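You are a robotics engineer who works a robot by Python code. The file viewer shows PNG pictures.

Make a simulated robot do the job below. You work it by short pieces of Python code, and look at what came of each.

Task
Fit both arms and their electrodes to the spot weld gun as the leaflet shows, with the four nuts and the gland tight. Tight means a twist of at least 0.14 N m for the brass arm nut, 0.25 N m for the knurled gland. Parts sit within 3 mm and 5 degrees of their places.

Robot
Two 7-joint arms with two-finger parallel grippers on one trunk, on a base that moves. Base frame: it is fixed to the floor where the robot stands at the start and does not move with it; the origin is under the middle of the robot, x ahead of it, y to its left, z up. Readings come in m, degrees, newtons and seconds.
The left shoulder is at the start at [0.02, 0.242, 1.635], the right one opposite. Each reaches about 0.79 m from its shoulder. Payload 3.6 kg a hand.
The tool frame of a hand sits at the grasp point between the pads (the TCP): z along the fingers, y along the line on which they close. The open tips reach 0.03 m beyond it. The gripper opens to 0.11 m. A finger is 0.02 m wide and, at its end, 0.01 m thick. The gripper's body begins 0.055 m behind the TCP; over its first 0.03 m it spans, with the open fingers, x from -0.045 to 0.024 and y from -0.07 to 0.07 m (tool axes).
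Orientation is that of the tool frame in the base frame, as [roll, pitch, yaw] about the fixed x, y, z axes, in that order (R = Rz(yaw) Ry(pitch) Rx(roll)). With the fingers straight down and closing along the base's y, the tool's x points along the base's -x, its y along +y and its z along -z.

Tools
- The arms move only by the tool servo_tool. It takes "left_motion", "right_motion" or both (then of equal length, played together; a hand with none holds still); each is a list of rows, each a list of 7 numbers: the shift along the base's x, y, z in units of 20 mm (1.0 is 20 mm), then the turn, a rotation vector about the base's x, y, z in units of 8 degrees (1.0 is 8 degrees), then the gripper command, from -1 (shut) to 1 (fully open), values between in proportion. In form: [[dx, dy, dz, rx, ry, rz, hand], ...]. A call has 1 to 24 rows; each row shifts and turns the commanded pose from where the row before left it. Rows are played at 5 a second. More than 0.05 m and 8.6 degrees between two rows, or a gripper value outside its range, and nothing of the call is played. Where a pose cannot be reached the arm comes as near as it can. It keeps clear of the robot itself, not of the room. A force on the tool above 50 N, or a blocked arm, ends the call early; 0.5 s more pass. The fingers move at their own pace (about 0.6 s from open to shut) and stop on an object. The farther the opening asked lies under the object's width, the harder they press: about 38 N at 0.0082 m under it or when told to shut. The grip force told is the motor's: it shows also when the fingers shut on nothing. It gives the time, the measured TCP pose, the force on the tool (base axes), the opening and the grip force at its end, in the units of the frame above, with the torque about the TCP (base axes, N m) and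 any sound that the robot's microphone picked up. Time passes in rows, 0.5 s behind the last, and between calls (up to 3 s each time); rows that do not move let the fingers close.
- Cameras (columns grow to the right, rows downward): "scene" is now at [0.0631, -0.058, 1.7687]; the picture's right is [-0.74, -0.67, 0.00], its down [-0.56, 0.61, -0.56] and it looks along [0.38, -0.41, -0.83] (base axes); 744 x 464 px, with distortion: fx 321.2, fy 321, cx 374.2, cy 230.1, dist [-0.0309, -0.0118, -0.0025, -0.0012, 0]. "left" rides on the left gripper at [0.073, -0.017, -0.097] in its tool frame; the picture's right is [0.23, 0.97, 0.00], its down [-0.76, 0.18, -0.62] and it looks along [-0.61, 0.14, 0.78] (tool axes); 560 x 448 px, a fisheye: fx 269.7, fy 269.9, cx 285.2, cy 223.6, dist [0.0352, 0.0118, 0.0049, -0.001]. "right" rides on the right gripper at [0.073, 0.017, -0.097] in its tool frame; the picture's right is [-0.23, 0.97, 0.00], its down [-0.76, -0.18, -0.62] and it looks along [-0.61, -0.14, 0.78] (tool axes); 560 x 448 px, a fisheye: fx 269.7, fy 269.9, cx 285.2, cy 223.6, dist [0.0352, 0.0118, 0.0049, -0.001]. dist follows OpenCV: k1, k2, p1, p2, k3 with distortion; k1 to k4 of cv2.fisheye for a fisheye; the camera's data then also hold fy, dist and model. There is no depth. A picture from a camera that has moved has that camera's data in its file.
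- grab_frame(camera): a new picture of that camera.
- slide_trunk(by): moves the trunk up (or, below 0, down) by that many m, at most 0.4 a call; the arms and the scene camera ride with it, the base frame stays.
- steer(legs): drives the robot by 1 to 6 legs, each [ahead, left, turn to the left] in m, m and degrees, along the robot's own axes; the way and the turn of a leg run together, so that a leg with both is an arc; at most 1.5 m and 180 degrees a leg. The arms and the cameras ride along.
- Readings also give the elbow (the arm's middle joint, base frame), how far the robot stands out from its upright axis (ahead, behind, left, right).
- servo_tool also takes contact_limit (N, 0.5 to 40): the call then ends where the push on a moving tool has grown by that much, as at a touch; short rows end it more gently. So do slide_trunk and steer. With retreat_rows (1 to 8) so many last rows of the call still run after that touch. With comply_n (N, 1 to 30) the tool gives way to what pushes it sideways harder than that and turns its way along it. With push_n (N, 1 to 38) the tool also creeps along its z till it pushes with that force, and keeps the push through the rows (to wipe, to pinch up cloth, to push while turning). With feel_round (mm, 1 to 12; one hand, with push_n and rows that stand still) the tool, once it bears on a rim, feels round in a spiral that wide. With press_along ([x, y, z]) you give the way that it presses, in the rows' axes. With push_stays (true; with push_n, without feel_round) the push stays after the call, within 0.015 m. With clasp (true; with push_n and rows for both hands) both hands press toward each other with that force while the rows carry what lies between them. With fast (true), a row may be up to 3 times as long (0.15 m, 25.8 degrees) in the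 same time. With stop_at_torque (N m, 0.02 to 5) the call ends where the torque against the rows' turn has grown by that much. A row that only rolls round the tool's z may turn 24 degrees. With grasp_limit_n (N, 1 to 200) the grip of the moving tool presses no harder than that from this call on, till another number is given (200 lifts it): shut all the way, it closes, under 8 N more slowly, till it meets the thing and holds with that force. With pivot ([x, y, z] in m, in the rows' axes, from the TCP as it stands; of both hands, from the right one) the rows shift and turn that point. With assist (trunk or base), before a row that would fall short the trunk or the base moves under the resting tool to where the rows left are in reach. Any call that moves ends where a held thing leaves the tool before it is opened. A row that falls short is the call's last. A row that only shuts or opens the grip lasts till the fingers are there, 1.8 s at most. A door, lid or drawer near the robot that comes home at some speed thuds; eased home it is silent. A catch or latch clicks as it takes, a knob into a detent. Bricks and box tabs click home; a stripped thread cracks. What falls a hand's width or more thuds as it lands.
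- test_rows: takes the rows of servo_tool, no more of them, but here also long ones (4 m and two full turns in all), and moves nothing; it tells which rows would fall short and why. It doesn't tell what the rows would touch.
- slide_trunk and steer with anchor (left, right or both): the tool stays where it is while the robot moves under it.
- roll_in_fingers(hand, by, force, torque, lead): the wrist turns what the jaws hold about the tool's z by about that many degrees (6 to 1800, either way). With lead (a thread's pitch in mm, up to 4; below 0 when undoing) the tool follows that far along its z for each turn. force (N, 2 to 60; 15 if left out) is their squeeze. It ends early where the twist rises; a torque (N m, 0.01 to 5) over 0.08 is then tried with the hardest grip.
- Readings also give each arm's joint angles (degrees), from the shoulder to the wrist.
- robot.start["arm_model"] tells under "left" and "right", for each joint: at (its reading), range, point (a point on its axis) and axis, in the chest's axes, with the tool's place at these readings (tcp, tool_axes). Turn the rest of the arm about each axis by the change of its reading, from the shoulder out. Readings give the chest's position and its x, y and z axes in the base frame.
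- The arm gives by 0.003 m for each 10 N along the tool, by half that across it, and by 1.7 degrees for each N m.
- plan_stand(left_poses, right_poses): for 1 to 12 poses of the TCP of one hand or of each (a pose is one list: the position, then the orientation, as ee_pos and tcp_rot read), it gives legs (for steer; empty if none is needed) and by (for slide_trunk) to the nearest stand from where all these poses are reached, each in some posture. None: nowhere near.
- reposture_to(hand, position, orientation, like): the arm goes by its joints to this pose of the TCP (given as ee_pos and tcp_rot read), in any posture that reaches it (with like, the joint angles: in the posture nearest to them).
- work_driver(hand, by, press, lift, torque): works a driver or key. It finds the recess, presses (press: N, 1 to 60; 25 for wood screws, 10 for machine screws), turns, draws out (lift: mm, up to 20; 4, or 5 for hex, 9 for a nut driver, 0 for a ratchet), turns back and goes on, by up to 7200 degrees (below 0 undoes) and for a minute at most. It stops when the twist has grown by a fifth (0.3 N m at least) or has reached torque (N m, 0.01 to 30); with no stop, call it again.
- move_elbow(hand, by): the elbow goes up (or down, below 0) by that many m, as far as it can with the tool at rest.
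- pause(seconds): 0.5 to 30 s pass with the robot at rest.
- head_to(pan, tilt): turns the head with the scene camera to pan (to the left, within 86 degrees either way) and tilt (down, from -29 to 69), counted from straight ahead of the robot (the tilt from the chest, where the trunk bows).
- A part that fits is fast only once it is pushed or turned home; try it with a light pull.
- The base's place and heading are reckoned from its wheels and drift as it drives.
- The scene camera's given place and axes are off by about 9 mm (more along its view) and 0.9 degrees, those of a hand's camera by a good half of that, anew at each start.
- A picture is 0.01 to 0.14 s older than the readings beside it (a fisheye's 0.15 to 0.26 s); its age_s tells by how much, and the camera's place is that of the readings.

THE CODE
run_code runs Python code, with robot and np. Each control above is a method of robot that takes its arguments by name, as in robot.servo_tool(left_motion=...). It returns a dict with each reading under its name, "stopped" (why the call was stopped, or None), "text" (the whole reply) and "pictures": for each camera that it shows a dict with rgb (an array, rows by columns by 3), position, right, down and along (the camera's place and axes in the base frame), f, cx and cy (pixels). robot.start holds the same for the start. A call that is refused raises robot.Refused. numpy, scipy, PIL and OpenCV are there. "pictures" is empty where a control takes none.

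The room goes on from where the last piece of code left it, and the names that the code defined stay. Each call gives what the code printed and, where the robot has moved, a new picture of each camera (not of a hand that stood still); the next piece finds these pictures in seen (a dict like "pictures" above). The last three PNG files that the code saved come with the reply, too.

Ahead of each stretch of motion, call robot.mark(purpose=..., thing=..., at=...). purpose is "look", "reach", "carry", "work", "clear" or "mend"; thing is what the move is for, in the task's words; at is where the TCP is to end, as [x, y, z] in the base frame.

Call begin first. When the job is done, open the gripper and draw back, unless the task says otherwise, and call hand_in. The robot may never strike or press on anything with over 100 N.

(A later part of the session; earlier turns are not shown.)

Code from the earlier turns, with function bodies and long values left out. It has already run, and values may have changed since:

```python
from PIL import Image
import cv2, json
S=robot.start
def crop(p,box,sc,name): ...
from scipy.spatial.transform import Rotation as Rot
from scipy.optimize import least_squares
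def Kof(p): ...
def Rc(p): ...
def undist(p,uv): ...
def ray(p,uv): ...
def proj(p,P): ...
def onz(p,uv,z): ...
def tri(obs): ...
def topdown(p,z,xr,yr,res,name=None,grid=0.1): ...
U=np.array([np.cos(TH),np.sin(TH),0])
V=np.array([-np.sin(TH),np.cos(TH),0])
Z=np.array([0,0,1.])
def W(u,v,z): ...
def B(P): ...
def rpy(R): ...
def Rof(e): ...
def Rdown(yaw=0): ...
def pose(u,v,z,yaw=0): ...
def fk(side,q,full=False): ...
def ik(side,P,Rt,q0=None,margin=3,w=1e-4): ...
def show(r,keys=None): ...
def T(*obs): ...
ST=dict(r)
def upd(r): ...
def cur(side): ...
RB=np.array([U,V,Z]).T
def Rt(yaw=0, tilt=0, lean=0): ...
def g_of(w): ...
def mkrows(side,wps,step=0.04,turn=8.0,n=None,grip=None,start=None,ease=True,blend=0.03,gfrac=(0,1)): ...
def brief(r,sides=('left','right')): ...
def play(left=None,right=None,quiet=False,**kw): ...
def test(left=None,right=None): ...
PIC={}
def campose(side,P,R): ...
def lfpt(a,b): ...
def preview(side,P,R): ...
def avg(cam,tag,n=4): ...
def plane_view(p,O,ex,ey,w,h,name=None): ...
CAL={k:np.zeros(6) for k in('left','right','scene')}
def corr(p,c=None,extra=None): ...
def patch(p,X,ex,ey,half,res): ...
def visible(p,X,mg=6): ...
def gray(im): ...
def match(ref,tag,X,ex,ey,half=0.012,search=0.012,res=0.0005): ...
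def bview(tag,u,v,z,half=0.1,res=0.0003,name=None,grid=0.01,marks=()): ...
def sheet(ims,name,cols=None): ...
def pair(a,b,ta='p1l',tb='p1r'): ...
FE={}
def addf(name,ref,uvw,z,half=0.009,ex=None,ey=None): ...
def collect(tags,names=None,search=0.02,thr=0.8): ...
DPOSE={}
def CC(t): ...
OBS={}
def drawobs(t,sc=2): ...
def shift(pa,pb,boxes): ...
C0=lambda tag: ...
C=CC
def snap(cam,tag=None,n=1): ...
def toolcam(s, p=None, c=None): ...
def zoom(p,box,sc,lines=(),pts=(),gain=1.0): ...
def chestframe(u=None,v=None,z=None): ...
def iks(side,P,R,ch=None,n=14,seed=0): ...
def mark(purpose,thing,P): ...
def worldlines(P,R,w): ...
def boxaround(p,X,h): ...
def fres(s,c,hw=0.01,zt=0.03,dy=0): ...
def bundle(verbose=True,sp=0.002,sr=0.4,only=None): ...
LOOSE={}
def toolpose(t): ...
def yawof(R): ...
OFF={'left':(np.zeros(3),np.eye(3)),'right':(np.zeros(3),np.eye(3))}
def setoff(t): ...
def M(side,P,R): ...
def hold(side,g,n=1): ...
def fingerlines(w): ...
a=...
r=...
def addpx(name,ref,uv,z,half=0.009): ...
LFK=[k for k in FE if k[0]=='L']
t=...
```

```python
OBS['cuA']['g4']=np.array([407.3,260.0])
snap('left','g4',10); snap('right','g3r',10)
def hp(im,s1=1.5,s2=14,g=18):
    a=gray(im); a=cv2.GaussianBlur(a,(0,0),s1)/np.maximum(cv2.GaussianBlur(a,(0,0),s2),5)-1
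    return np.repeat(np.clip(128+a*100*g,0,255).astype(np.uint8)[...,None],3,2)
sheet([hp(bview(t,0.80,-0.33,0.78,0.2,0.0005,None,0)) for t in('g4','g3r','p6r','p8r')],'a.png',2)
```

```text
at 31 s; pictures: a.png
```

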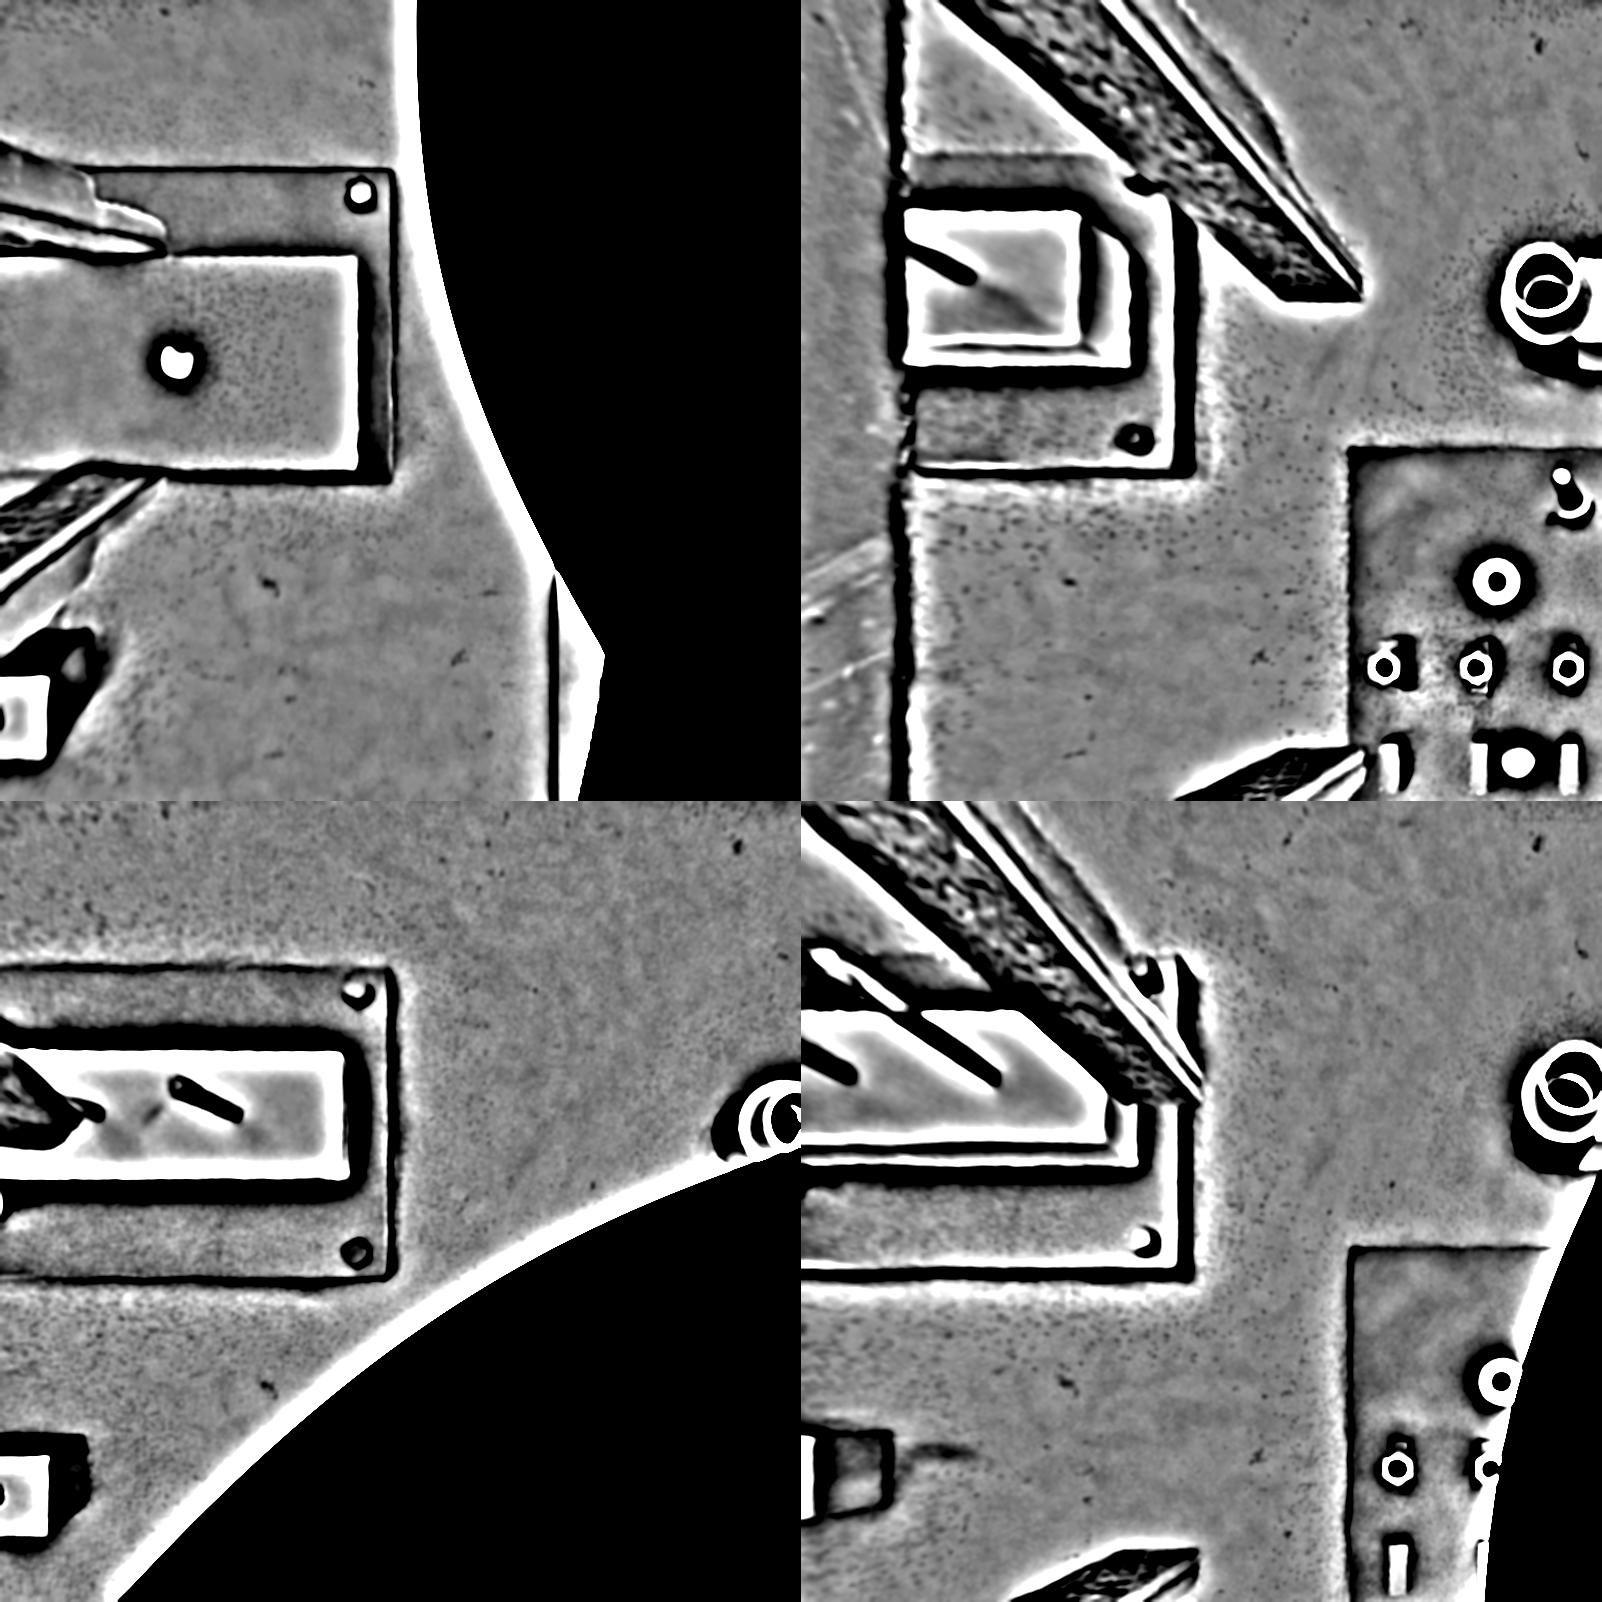

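```python
def speck(t,X,search=0.004,s1=0.001,thr=0.012):
    p=C(t)
    if not visible(p,X,8): return None
    res=0.00025; a=gray(patch(p,X,-V,-U,search+0.012,res)); n=a.shape[0]//2; k=int(search/res)
    d=cv2.GaussianBlur(a,(0,0),s1/res)/np.maximum(cv2.GaussianBlur(a,(0,0),0.004/res),1)-1
    if d[n-k-16:n+k+17,n-k-16:n+k+17].max()>0.035: return None
    D=d[n-k:n+k+1,n-k:n+k+1]; j,i=np.unravel_index(D.argmin(),D.shape)
    if D[j,i]>-thr or D[j,i]<-0.15 or min(i,j)==0 or max(i,j)==2*k: return None
    return proj(p,X-V*(i-k)*res-U*(j-k)*res)
SPK={'k1':(0.708,-0.2645),'k2':(0.671,-0.359),'k3':(0.977,-0.4985),'k4':(0.6325,-0.3745),'k5':(0.623,-0.267)}
for k,(u,v) in SPK.items():
    X=W(u,v,0.78); o={}
    for t in('g4','g3r','p6r','p7r','p8r','p1r','p4r'):
        uv=speck(t,X,0.003)
        if uv is not None: o[t]=uv
    print(k,list(o))
    if len(o)>=2: OBS[k]=o; FE[k]=dict(X=X,ref=list(o)[0],uv=list(o.values())[0],ex=-V,ey=-U,half=0.006)
bundle(only=['g4','g3r','p6r','p7r','p8r'])
for k in list(SPK)+['sOb','sIb','sOt','sIt','g1','g2']:
    if k in FE: print(k,B(FE[k]['X']))
setoff('g4')
# plate in the tool frame: from g1 (dark holes), plate taken as the map's shape
def blob(p,uv,rad,dark=True,ch=None):
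    x,y=np.round(uv).astype(int); r_=int(rad); S_=4
    a=p['rgb'][y-r_:y+r_+1,x-r_:x+r_+1].astype(np.float32); a=a.mean(2) if ch is None else ch(a)
    a=cv2.resize(a,None,fx=S_,fy=S_,interpolation=cv2.INTER_CUBIC); c=a.shape[0]//2
    rim=np.median(np.r_[a[0],a[-1],a[:,0],a[:,-1]]); cen=np.percentile(a,3 if dark else 97)
    m=((a<(rim+cen)/2) if dark else (a>(rim+cen)/2)).astype(np.uint8)
    cs,_=cv2.findContours(m,cv2.RETR_EXTERNAL,cv2.CHAIN_APPROX_NONE); cs=max(cs,key=cv2.contourArea)[:,0,:]
    return (cs+.5)/S_-.5+[x-r_,y-r_]
def circ_on(p,pts,O,n):
    d=ray(p,pts); Q=p['position']+d*(((O-p['position'])@n)/(d@n))[:,None]
    e1=np.cross(n,[0.3,1,0.1]); e1/=np.linalg.norm(e1); e2=np.cross(n,e1); a=(Q-O)@e1; b=(Q-O)@e2
    s=np.linalg.lstsq(np.c_[2*a,2*b,np.ones(len(a))],a*a+b*b,rcond=None)[0]
    return O+s[0]*e1+s[1]*e2,np.sqrt(s[2]+s[0]**2+s[1]**2)
pt=toolcam('left',PIC['g1']); h1=blob(pt,(293,164),16); h2=blob(pt,(268,255),14)
for z in(0.014,0.017,0.02,0.023):
    a,ra=circ_on(pt,h1,np.array([0,0,z]),Z); b,rb=circ_on(pt,h2,np.array([0,0,z]),Z)
    cs=onz(pt,np.array([[255.3,50.3],[382.3,85.3]]),z)
    print(z,a,ra,b,rb,np.linalg.norm(a-b),cs.ravel(),np.linalg.norm(cs[0]-cs[1]))
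```

```text
k1 ['g4', 'g3r', 'p6r', 'p7r', 'p8r', 'p1r']
k2 ['g4', 'g3r', 'p7r', 'p8r']
k3 ['g3r', 'p6r', 'p7r', 'p8r', 'p1r', 'p4r']
k4 ['g4', 'p7r', 'p8r', 'p1r']
k5 ['g4', 'g3r', 'p1r']
left [1.94 2.26 6.99] [-0.54 -0.05 -0.23] sd [0.45 1.26 1.54] [0.21 0.18 0.14]
right [ 0.51 -2.05  6.93] [ 0.03 -0.04  0.22] sd [0.42 1.2  1.45] [0.17 0.16 0.11]
scene [0. 0. 0.] [0. 0. 0.] sd [ 6.  6. 10.] [0.6 0.6 0.6]
ZT [np.float64(0.025677567535201878)] 0.0018933154973689306
g3r 16 med 0.16 [-1.9 -0.6 -0.6] [0.08 0.26 0.18] []
g4 9 med 0.20 [-3.2 -1.8  0.7] [-0.32  0.11 -0.08] [('k2', 3.9)]
p6r 21 med 0.20 [-1.7  1.2 -0.4] [-1.16 -0.58  0.76] []
p7r 26 med 0.20 [-3.3  1.4  0.5] [ 0.31 -0.75  0.49] []
p8r 13 med 0.14 [-2.1 -0.7  0. ] [ 0.37 -0.21  0.54] []
k1 [ 0.7091 -0.263   0.7814]
k2 [ 0.6727 -0.3591  0.7825]
k3 [ 0.977  -0.4977  0.7799]
k4 [ 0.6339 -0.3737  0.7815]
k5 [ 0.6232 -0.2669  0.781 ]
sOb [ 0.837  -0.2619  0.8169]
sIb [ 0.8368 -0.2015  0.8191]
sOt [ 0.8376 -0.2609  0.8697]
sIt [ 0.8391 -0.2006  0.8689]
g1 [0.7382 0.1338 0.8   ]
g2 [0.7997 0.1339 0.8004]
off left [ 0.1  0.5 -2.2] [0.19 0.13 0.08]
0.014 [0.0171 0.     0.014 ] 0.00403538535258031 [-0.0412  0.      0.014 ] 0.004038126478319422 0.05824532392320203 [ 0.0605 -0.0253  0.014   0.0604  0.0251  0.014 ] 0.05040122539348598
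0.017 [0.0156 0.0005 0.017 ] 0.004148700761683973 [-0.0442  0.0005  0.017 ] 0.004151518859449285 0.0598808784321431 [ 0.0603 -0.0256  0.017   0.0602  0.0262  0.017 ] 0.05181651413936293
0.02 [0.0142 0.0009 0.02  ] 0.004262016170787529 [-0.0473  0.0009  0.02  ] 0.004264911240578023 0.061516432941084026 [ 0.0601 -0.0259  0.02    0.06    0.0274  0.02  ] 0.05323180288523989
0.023 [0.0128 0.0013 0.023 ] 0.004375331579891133 [-0.0504  0.0014  0.023 ] 0.0043783036217068215 0.06315198745002501 [ 0.0599 -0.0262  0.023   0.0598  0.0285  0.023 ] 0.05464709163111684
at 31 s; pictures: none, as the robot has not moved
```

```python
def locate(t,names=None,search=0.008,thr=0.75,verbose=True,manual=None,sp=0.003,sr=0.5,specks=True):
    # camera pose of picture t from the fixed map
    p=PIC[t]; s=p['cam']
    if s!='scene' and t not in DPOSE:
        dP,dR=OFF[s]; c0=corr(p); Rw=dR@Rc(c0); Pw=p['tcp']+dP+dR@(c0['position']-p['tcp'])
        DPOSE[t]=np.r_[Rc(p).T@(Pw-p['position']),Rot.from_matrix(Rc(p).T@Rw).as_rotvec()]-CAL[s]
    d0=DPOSE.get(t,np.zeros(6)).copy(); names=names if names is not None else STATIC
    for it,sr_ in enumerate((search,0.004)):
        o={}
        for k in names:
            f=FE[k]
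            if k[0]=='k':
                uv=speck(t,f['X'],0.003) if (it and specks) else None
                if uv is not None: o[k]=uv
                continue
            pr=C(f['ref']); d=ray(pr,f['uv']); n=np.cross(f['ex'],f['ey']); X=pr['position']+d*((f['X']-pr['position'])@n)/(d@n)
            m=match(f['ref'],t,X,f['ex'],f['ey'],f['half'],sr_,0.0005 if f['half']<0.02 else 0.001)
            if m is not None and m[1]>thr: o[k]=m[0]
        o.update({k:np.array(v,float) for k,v in (manual or {}).items()})
        if not o: print('no features'); return
        Xs=np.array([FE[k]['X'] for k in o]); uv=np.array(list(o.values()))
        def f(x):
            e=((proj(corr(p,None,x),Xs)-uv)/0.4).ravel(); e=np.sign(e)*np.sqrt(2*np.log1p(e*e/2)+1e-18)
            return np.r_[e,(x-d0)/np.r_[[sp]*3,[np.radians(sr)]*3]]
        def fl(x): return np.r_[((proj(corr(p,None,x),Xs)-uv)/1.5).ravel(),(x-d0)/np.r_[[sp]*3,[np.radians(sr)]*3]]
        x=least_squares(fl,DPOSE.get(t,d0),loss='soft_l1',x_scale=1e-3).x
        sol=least_squares(f,x,x_scale=1e-3); DPOSE[t]=sol.x
    e=np.linalg.norm(proj(C(t),Xs)-uv,axis=1); LAST[t]=o
    if verbose: print(t,len(o),{k:round(float(v),1) for k,v in zip(o,e)})
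    if s!='scene': setoff(t)
LAST={}
STATIC=LFK+['scF','scN','mat1','mat2']+[k for k in SPK if k in FE]
PH=np.array([[0.0147,0.0008,0.019],[-0.0463,0.0008,0.019]])
SO,SI=W(0.8373,-0.2615,0.8693),W(0.8378,-0.2010,0.8693)
R=Rt(89.7); P=(SO+SI)/2-R@PH.mean(0); P[2]=0.896; print(B(P))
a=mkrows('left',[M('left',P,R)],step=0.01); test(left=a); r=play(left=a)
snap('left','g5',8); snap('scene','g5s',3)
locate('g5',STATIC+['cuA'])
P5,R5=toolpose('g5'); print((B(P5+PH@R5.T)-B([SO,SI]))*1e3)
def ring(X,r,n=Z,k=17):
    e1=np.cross(n,[0.3,1,0.1]); e1/=np.linalg.norm(e1); e2=np.cross(n,e1)
    return [X+r*(np.cos(a)*e1+np.sin(a)*e2) for a in np.linspace(0,2*np.pi,k)]
sheet([zoom(C('g5'),(240,130,340,280),7,[ring(SO,0.003),ring(SI,0.003)]),zoom(PIC['g5s'],(310,190,410,290),8)],'a.png')
```

```text
[ 0.8383 -0.2471  0.896 ]
every row is in reach
left uvz [ 0.8377 -0.2469  0.8975] yaw 89.9 z_t [-0.     -0.0052 -1.    ] F [ 0.4 -0.4 -0.8] T [-0.03 -0.03  0.02] w 0.051 gf 18.7 
   q [83.8, 0.3, -110.3, 57.2, 114.0, -78.8, 170.4] elb [ 0.6745 -0.0354  1.2017]
t 32.6 stopped: None chest [ 0.3499 -0.2537  1.2707] {"left joints allow a turn about the tool's z of": [340.0, 0.0]}
g5 8 {'L11': 0.0, 'L20': 0.1, 'L30': 0.2, 'scF': 0.1, 'k1': 0.2, 'k2': 0.7, 'k4': 0.3, 'k5': 1.8}
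off left [ 1.1 -0.3 -1. ] [ 0.    0.06 -0.04]
[[ 0.6239 -0.4903  8.2865]
 [ 0.275   0.0087  7.971 ]]
at 33 s; pictures: scene, left, a.png
```

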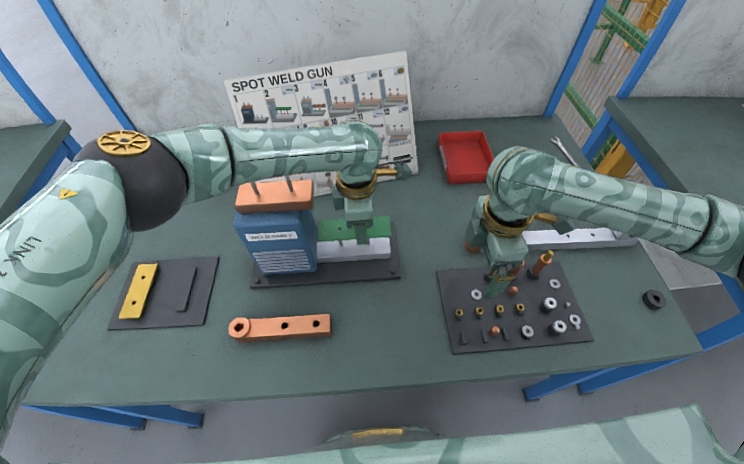

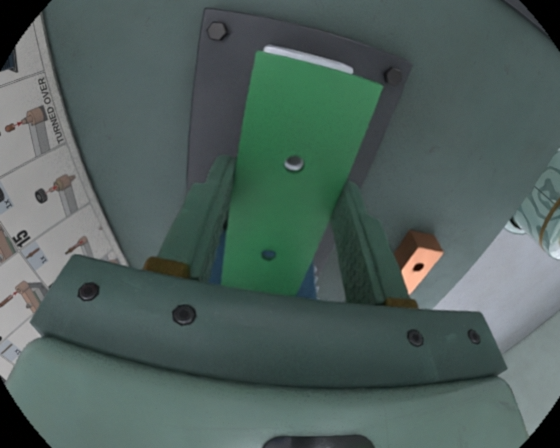

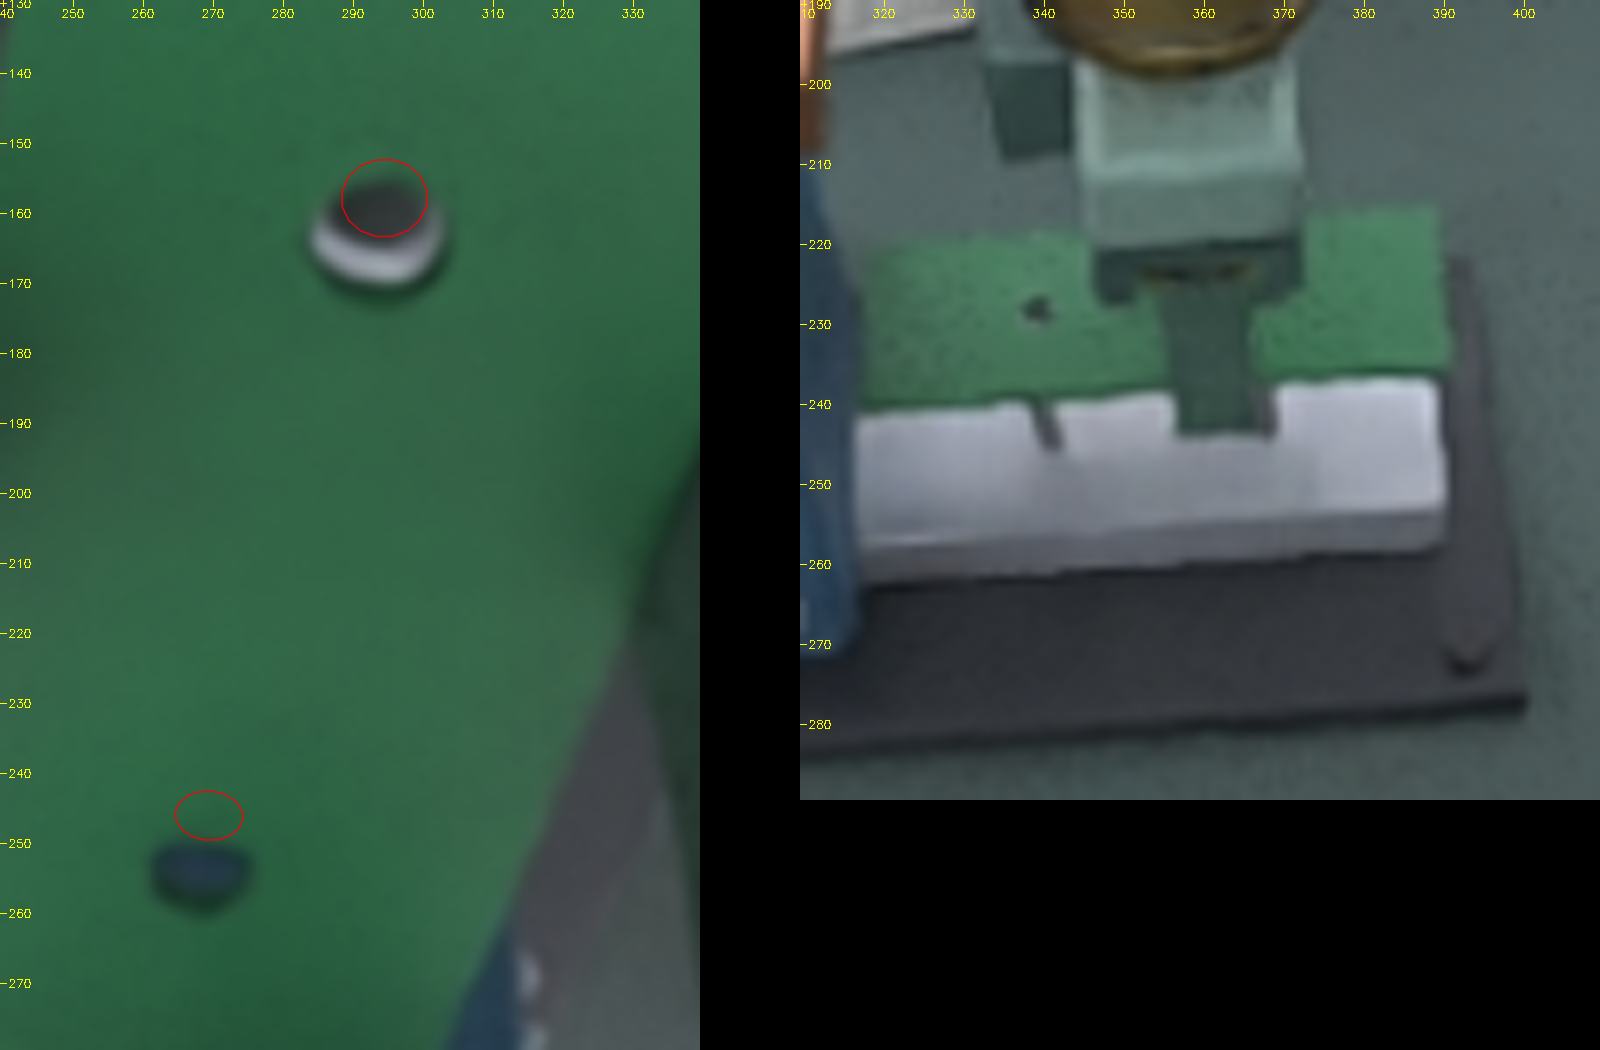

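```python
def rel(side,d,rot=None,step=0.01,grip=None,n=None,turn=8.0,ease=True,gfrac=(0,1)):
    p,R=cur(side); R2=R if rot is None else Rot.from_rotvec(np.radians(W(*rot))).as_matrix()@R
    return mkrows(side,[(p+W(*d),R2)],step=step,grip=grip,n=n,turn=turn,ease=ease,gfrac=gfrac)
mark('carry','green insulating plate',W(0.8375,-0.247,0.845))
r=play(left=rel('left',(-0.0003,0.0,-0.051),step=0.005,ease=False),contact_limit=3)
snap('left','g6',3); snap('scene','g6s',3)
sheet([zoom(PIC['g6'],(200,30,400,300),3.5),zoom(PIC['g6s'],(310,190,410,290),8)],'a.png')
```

```text
left uvz [ 0.8379 -0.2463  0.8931] yaw 89.9 z_t [-0.    -0.007 -1.   ] F [ 0.1 -0.2 -0.5] T [-0.04  0.02  0.01] w 0.051 gf 18.8 
   q [83.1, 0.0, -110.2, 56.3, 113.6, -78.6, 169.9] elb [ 0.6735 -0.0348  1.1982]
t 33.7 stopped: stopped in row 3 (left hand): the force on the tool changed by as much as was asked; the commanded pose now lies on the row's line, as far along as the tool got chest [ 0.3497 -0.2538  1.2706] {"left joints allow a turn about the tool's z of": [340.0, -20.0], 'stopped in row 3 (left hand)': "the force on the tool changed by as much as was asked; the commanded pose now lies on the row's line, as far along as the tool got"}
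at 34 s; pictures: scene, left, a.png
```

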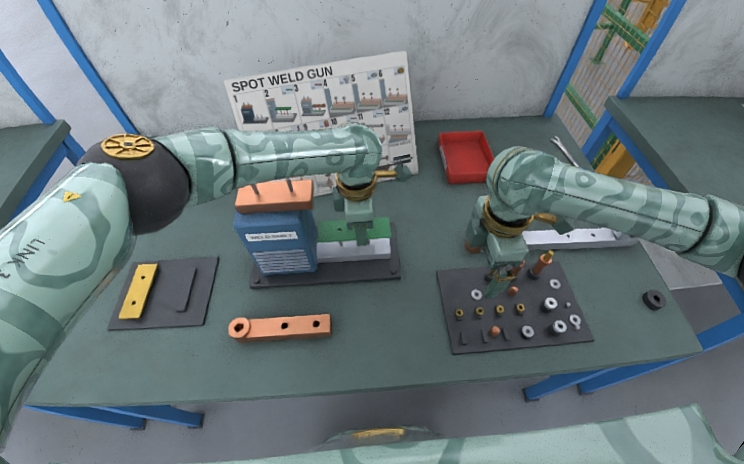

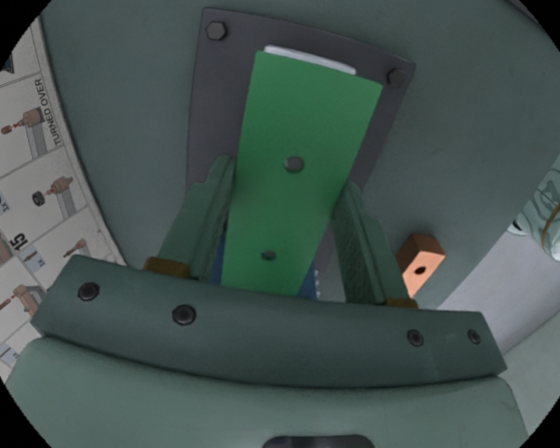

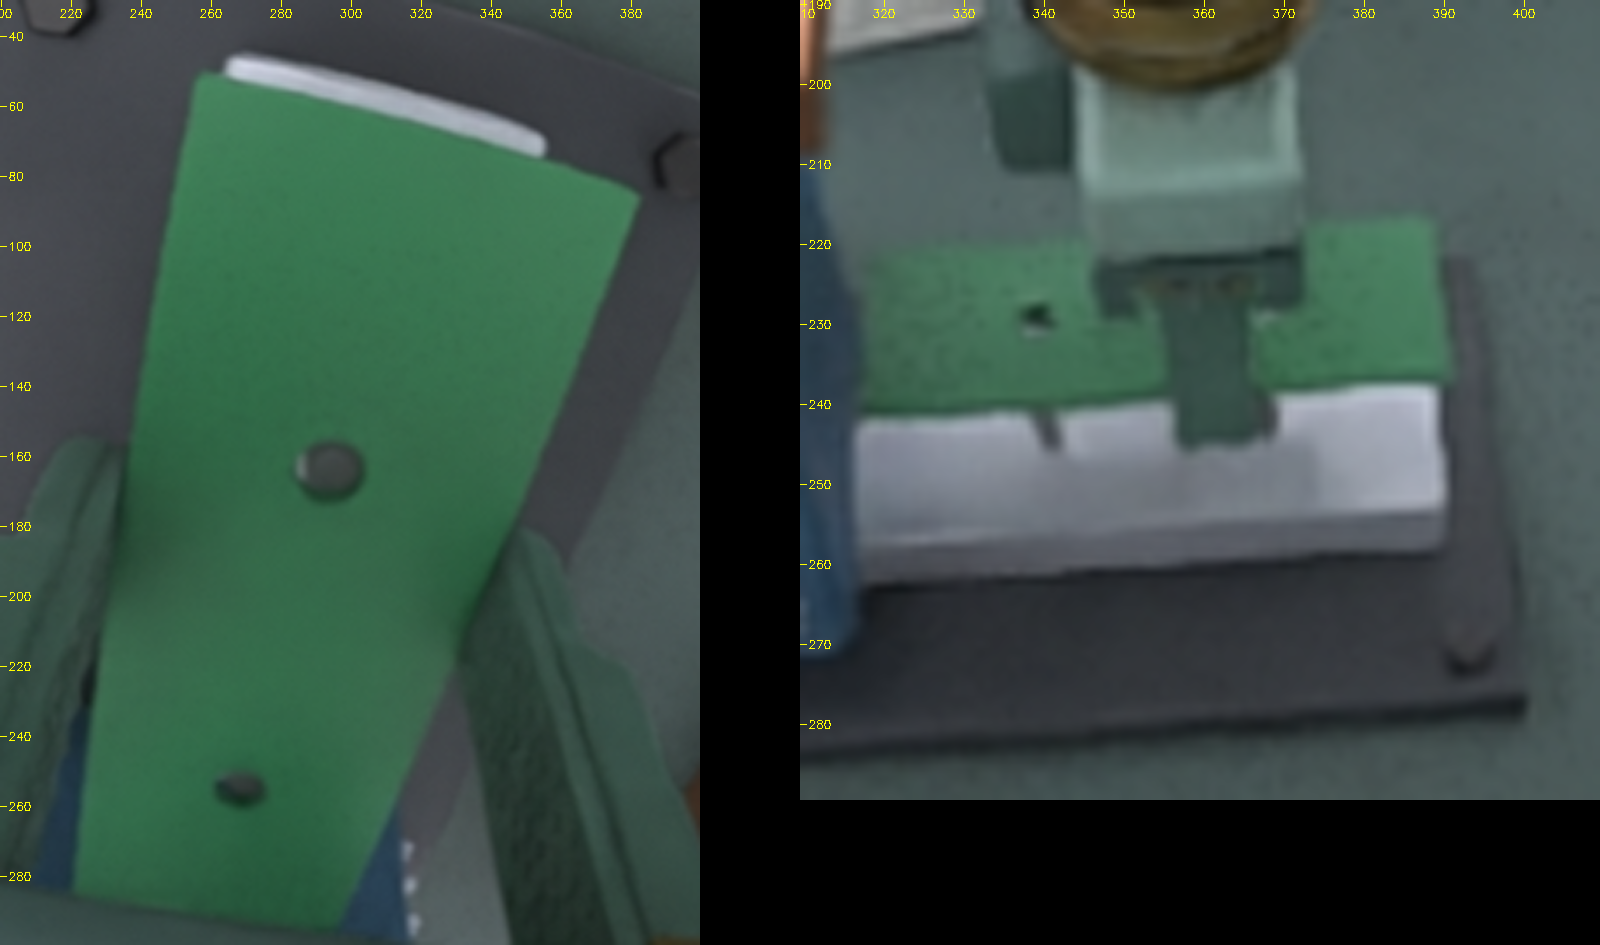

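```python
snap('left','g6',12); locate('g6',STATIC+['cuA'])
P6,R6=toolpose('g6'); Hs=P6+PH@R6.T; print((B(Hs)-B([SO,SI]))*1e3)
def L2(k): return [(ring(Hs[k],0.0042),(0,255,255)),ring([SO,SI][k],0.003)]
sheet([zoom(C('g6'),(275,145,313,183),18,gain=1.8),zoom(C('g6'),(250,237,288,275),18,gain=1.8),zoom(C('g6'),(275,145,313,183),18,L2(0),gain=1.8),zoom(C('g6'),(250,237,288,275),18,L2(1),gain=1.8)],'a.png',2)
```

```text
g6 8 {'L11': 0.1, 'L20': 0.1, 'L30': 0.1, 'scF': 0.2, 'k1': 0.3, 'k2': 0.4, 'k4': 0.7, 'k5': 0.9}
off left [ 1.4 -1.  -1.3] [0.15 0.02 0.01]
[[ 1.1608 -0.5549  3.5533]
 [ 0.7539 -0.0555  3.2919]]
at 34 s; pictures: a.png
```

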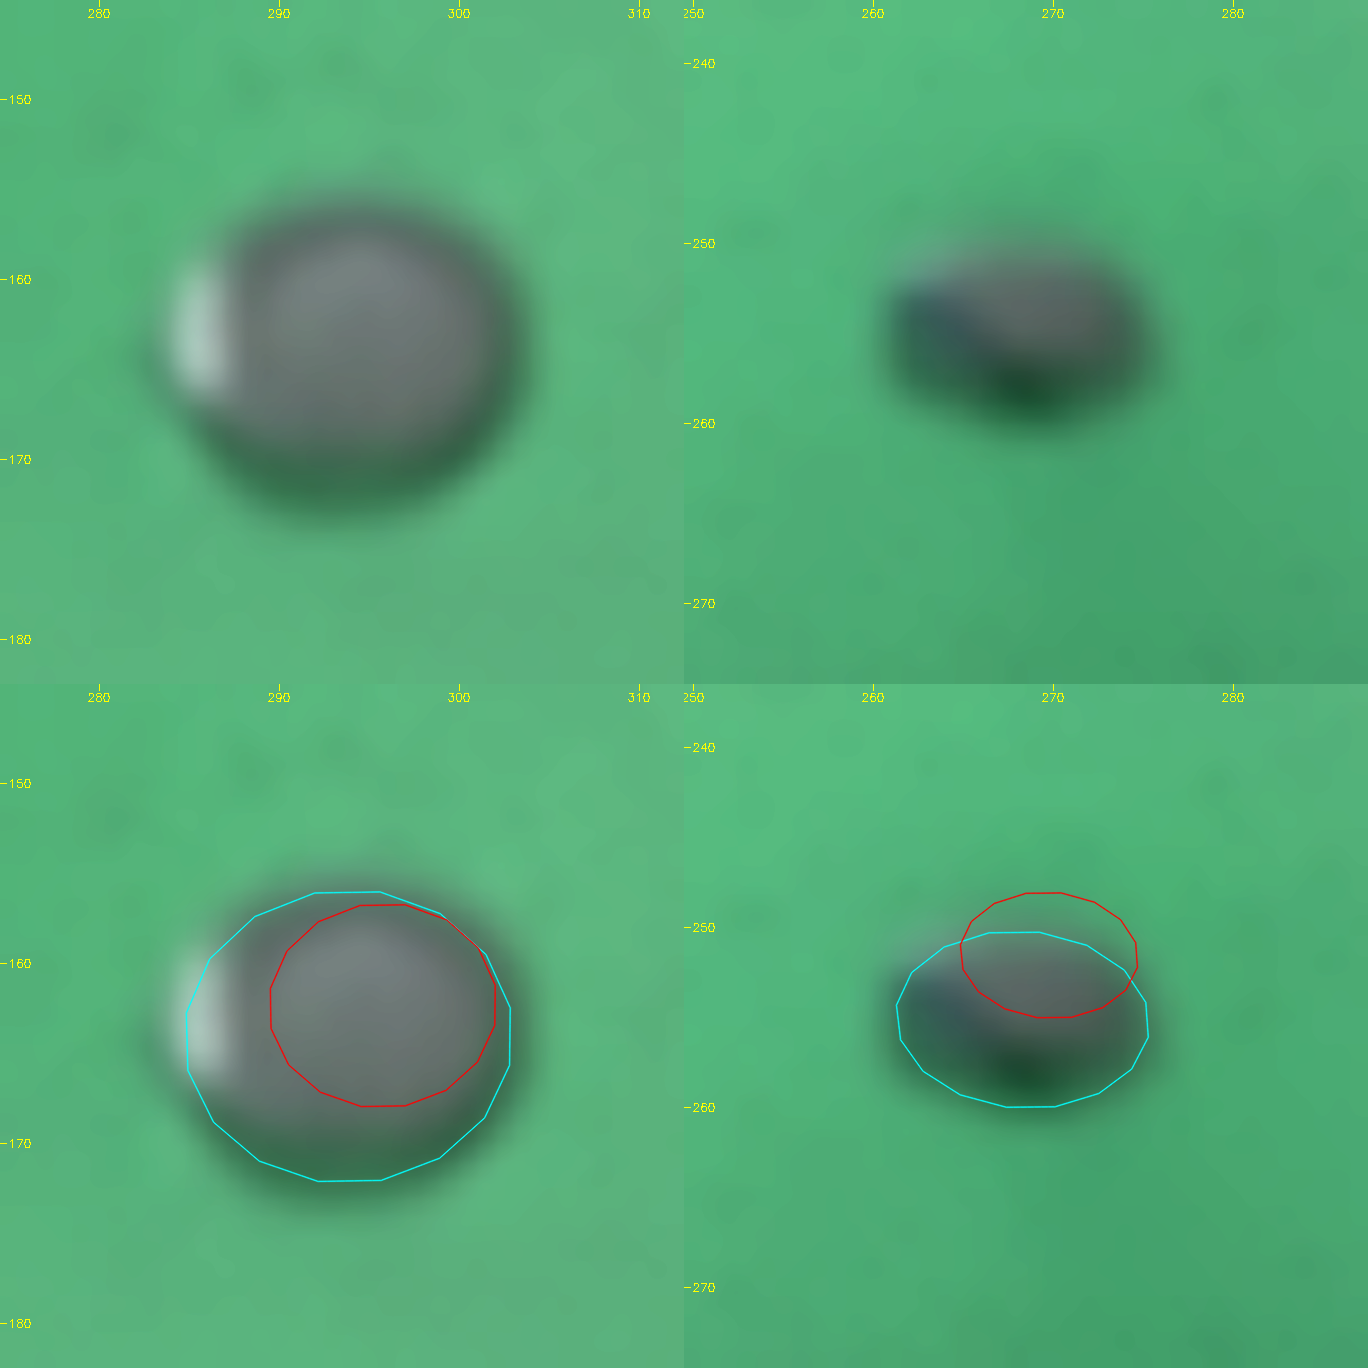

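```python
a=rel('left',(-0.001,0.0003,0.0),n=2)+rel('left',(0,0,-0.004),step=0.002,ease=False)+rel('left',(0,0,-0.0425),step=0.005,ease=False)
r=play(left=a,contact_limit=3)
snap('left','g7',4); snap('scene','g7s',3)
sheet([zoom(PIC['g7'],(200,30,400,300),3.5),zoom(PIC['g7s'],(310,190,410,290),8)],'a.png')
```

```text
left uvz [ 0.837  -0.2456  0.8921] yaw 89.8 z_t [-0.0018 -0.0052 -1.    ] F [-0.8  0.7  0.5] T [ 0.    0.   -0.01] w 0.051 gf 18.3 
   q [83.0, 0.2, -110.2, 56.6, 113.4, -78.5, 170.0] elb [ 0.6735 -0.0348  1.1982]
t 35.1 stopped: stopped in row 5 (left hand): the force on the tool changed by as much as was asked; the commanded pose now lies on the row's line, as far along as the tool got chest [ 0.3497 -0.2539  1.2707] {"left joints allow a turn about the tool's z of": [340.0, 0.0], 'stopped in row 5 (left hand)': "the force on the tool changed by as much as was asked; the commanded pose now lies on the row's line, as far along as the tool got"}
at 35 s; pictures: scene, a.png
```

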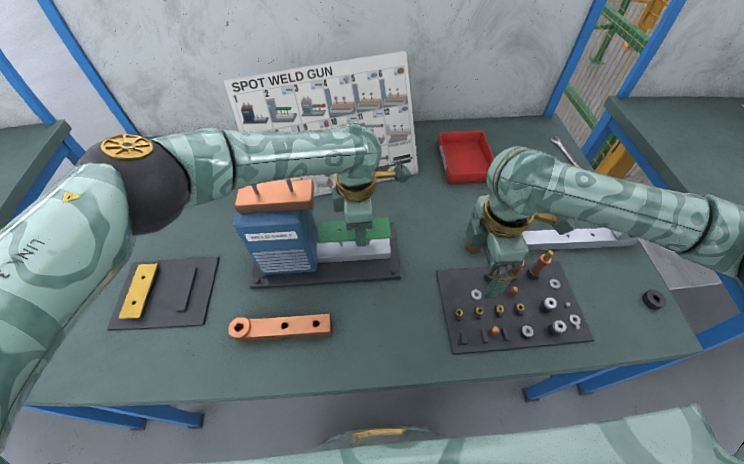

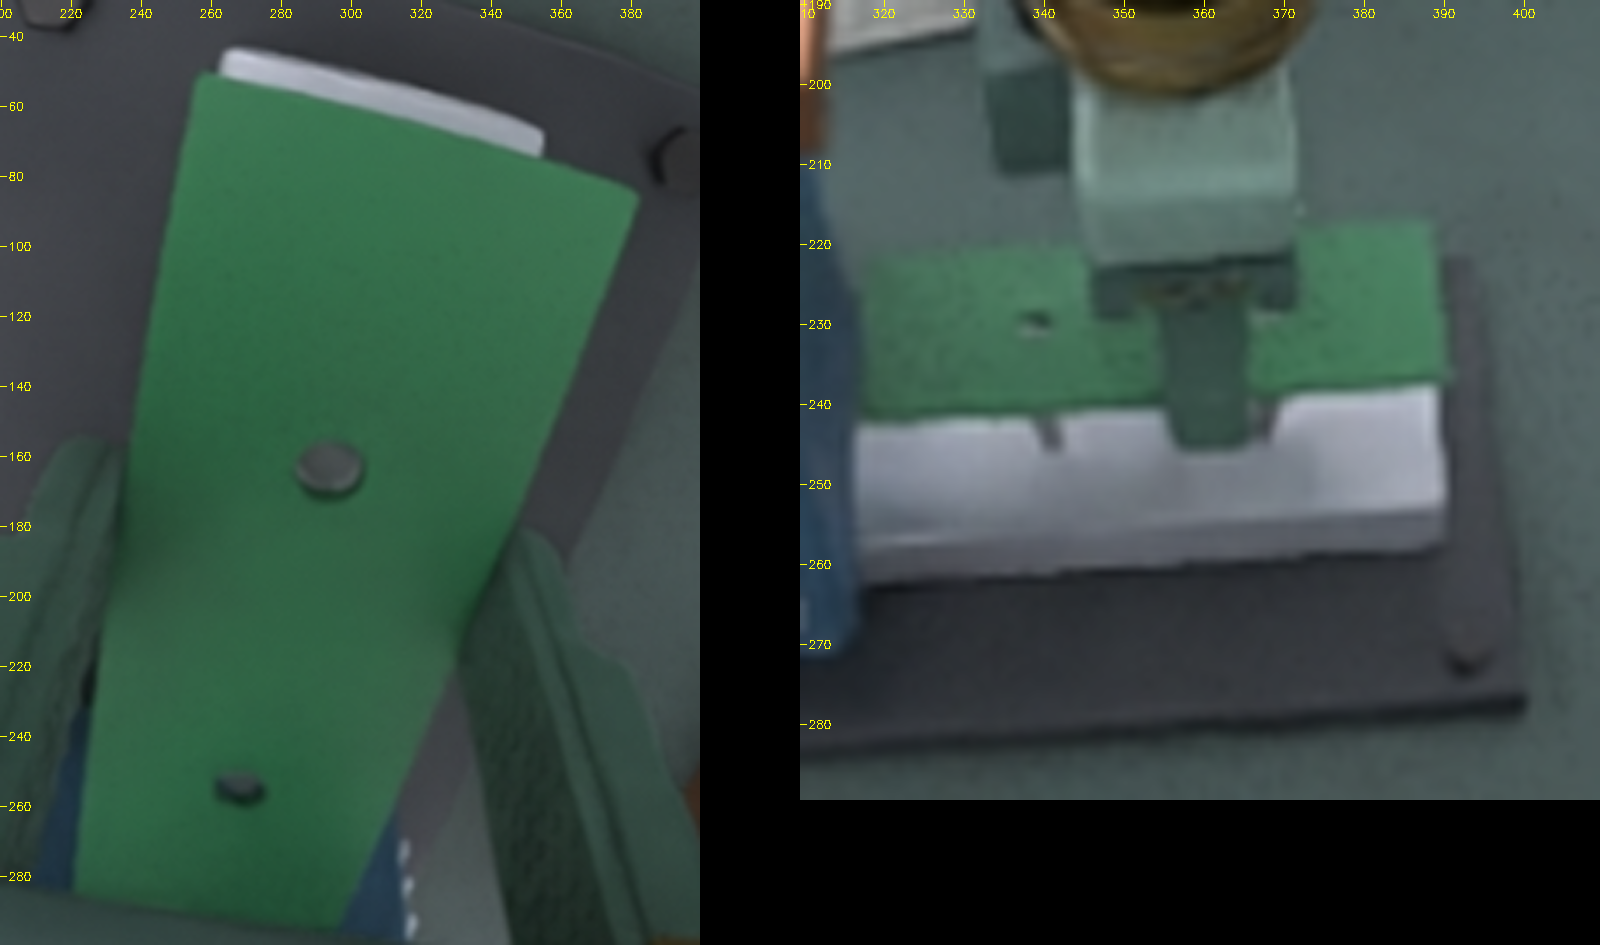

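```python
def brief(r,sides=('left','right')):
    for s in sides:
        p,R=cur(s); Rb=RB.T@R
        print(s,'uvz',B(p),'yaw %.1f'%yawof(R),'z_t',Rb[:,2].round(3),'F',B(ST[s+'_force']).round(1),'T',B(ST[s+'_wrist_torque']).round(2),'w',ST[s+'_grip_width'],'gf',ST[s+'_gripper_force'],'q',np.round(ST[s+'_joint angles']).astype(int).tolist(),'elb',B(ST[s+'_elbow']).round(2))
    known=set(S.keys())
    print(' t',r.get('time_s'),'stopped:',(r.get('stopped') or '')[:90],{k:v for k,v in r.items() if k not in known and not k.startswith('stopped') and 'joints allow' not in k})
snap('left','g7',12); locate('g7',STATIC+['cuA'])
P6,R6=toolpose('g7'); Hs=P6+PH@R6.T; print((B(Hs)-B([SO,SI]))*1e3)
def L2(k): return [(ring(Hs[k],0.0042),(0,255,255)),ring([SO,SI][k],0.0035)]
sheet([zoom(C('g7'),(275,145,313,183),18,gain=1.8),zoom(C('g7'),(250,237,288,275),18,gain=1.8),zoom(C('g7'),(275,145,313,183),18,L2(0),gain=1.8),zoom(C('g7'),(250,237,288,275),18,L2(1),gain=1.8)],'a.png',2)
```

```text
g7 8 {'L11': 0.1, 'L20': 0.1, 'L30': 0.1, 'scF': 0.1, 'k1': 0.5, 'k2': 0.9, 'k4': 0.5, 'k5': 1.6}
off left [ 1.5 -0.7 -1. ] [ 0.07 -0.04  0.07]
[[ 0.3076  0.3575  2.8859]
 [-0.0545  0.8568  2.6396]]
at 35 s; pictures: a.png
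```

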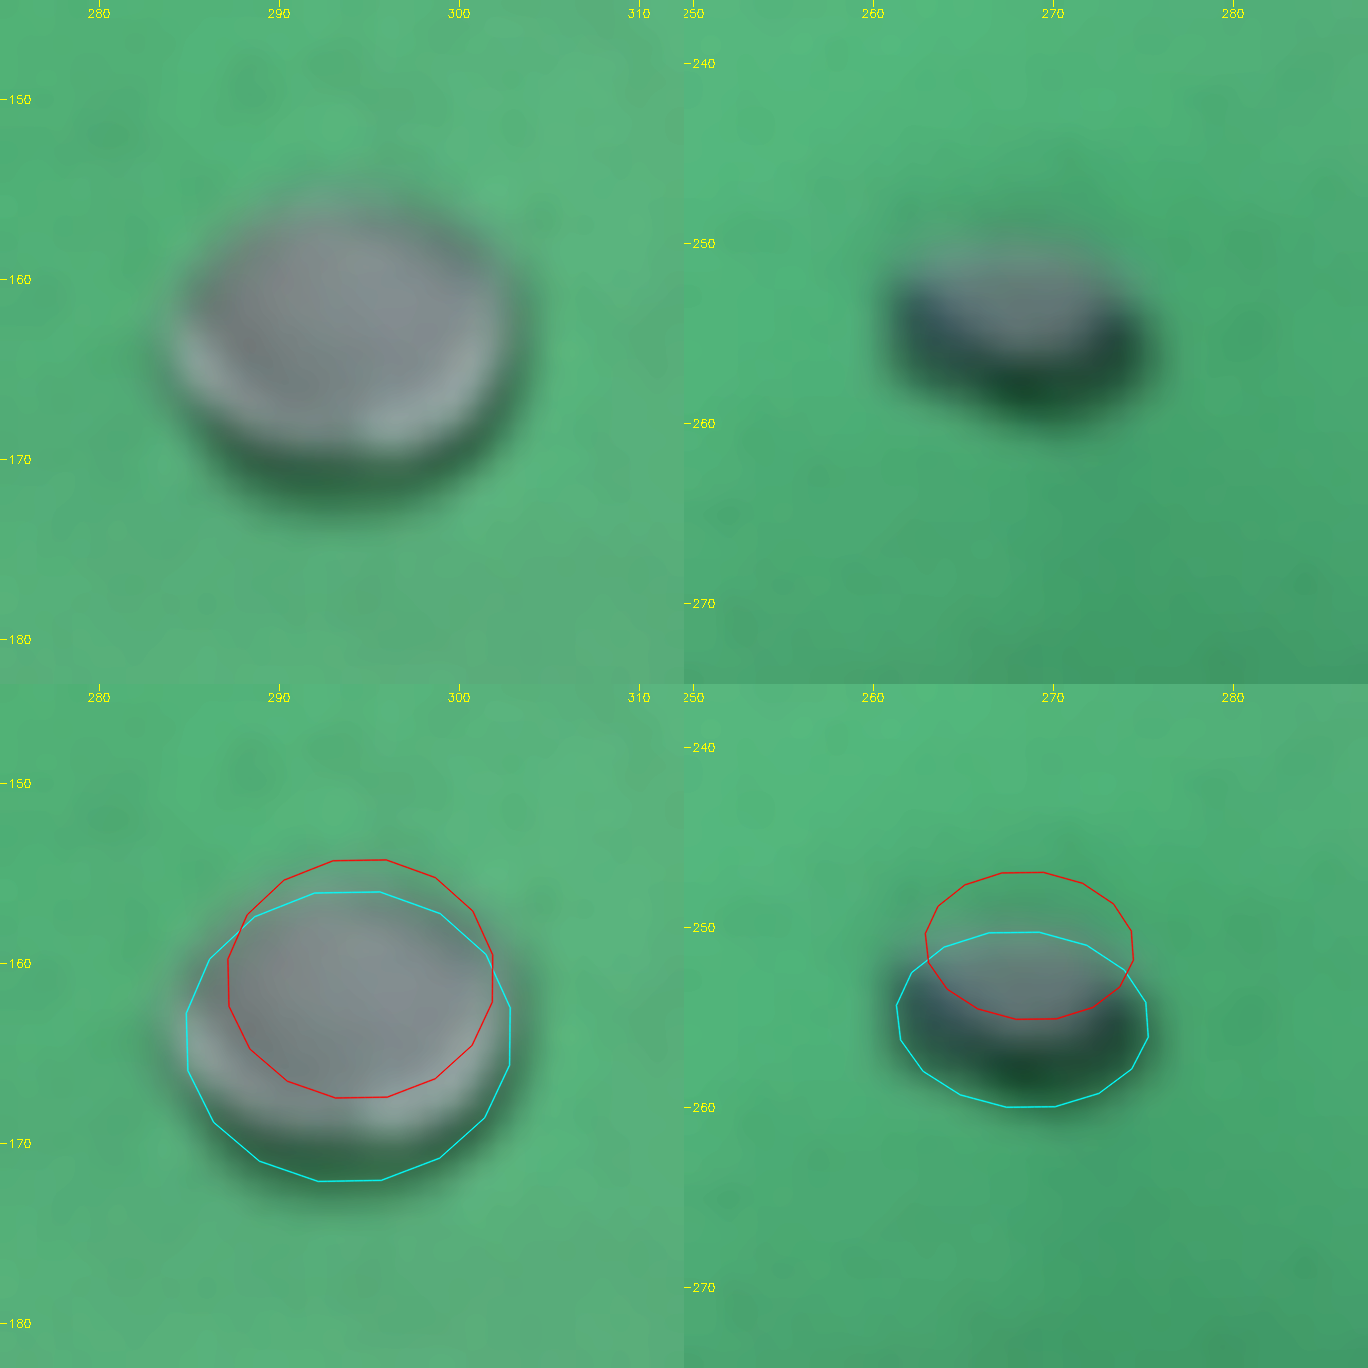

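```python
a=rel('left',(-0.0001,-0.0008,0.0005),n=2)+rel('left',(0,0,-0.005),step=0.001,ease=False)+rel('left',(0,0,-0.041),step=0.005,ease=False)
r=play(left=a,contact_limit=3.5)
snap('left','g8',8); snap('scene','g8s',3)
locate('g8',STATIC+['cuA'])
P6,R6=toolpose('g8'); Hs=P6+PH@R6.T; print((B(Hs)-B([SO,SI]))*1e3)
sheet([zoom(PIC['g8'],(230,130,330,280),6,gain=1.5),zoom(PIC['g8s'],(310,190,410,290),8)],'a.png')
```

```text
left uvz [ 0.8369 -0.2473  0.8923] yaw 89.8 z_t [-0.002 -0.005 -1.   ] F [-0.1  0.5 -0.7] T [-0.04  0.01  0.03] w 0.051 gf 18.5 q [83, 0, -110, 56, 114, -79, 170] elb [ 0.67 -0.04  1.2 ]
 t 36.7 stopped: stopped in row 5 (left hand): the force on the tool changed by as much as was asked; the c {}
g8 8 {'L11': 0.1, 'L20': 0.1, 'L30': 0.1, 'scF': 0.1, 'k1': 0.1, 'k2': 0.4, 'k4': 0.6, 'k5': 1.6}
off left [ 1.6 -1.  -0.4] [ 0.03 -0.01  0.08]
[[ 0.4003 -1.5062  3.6901]
 [ 0.0253 -1.0069  3.4069]]
at 37 s; pictures: scene, a.png
```

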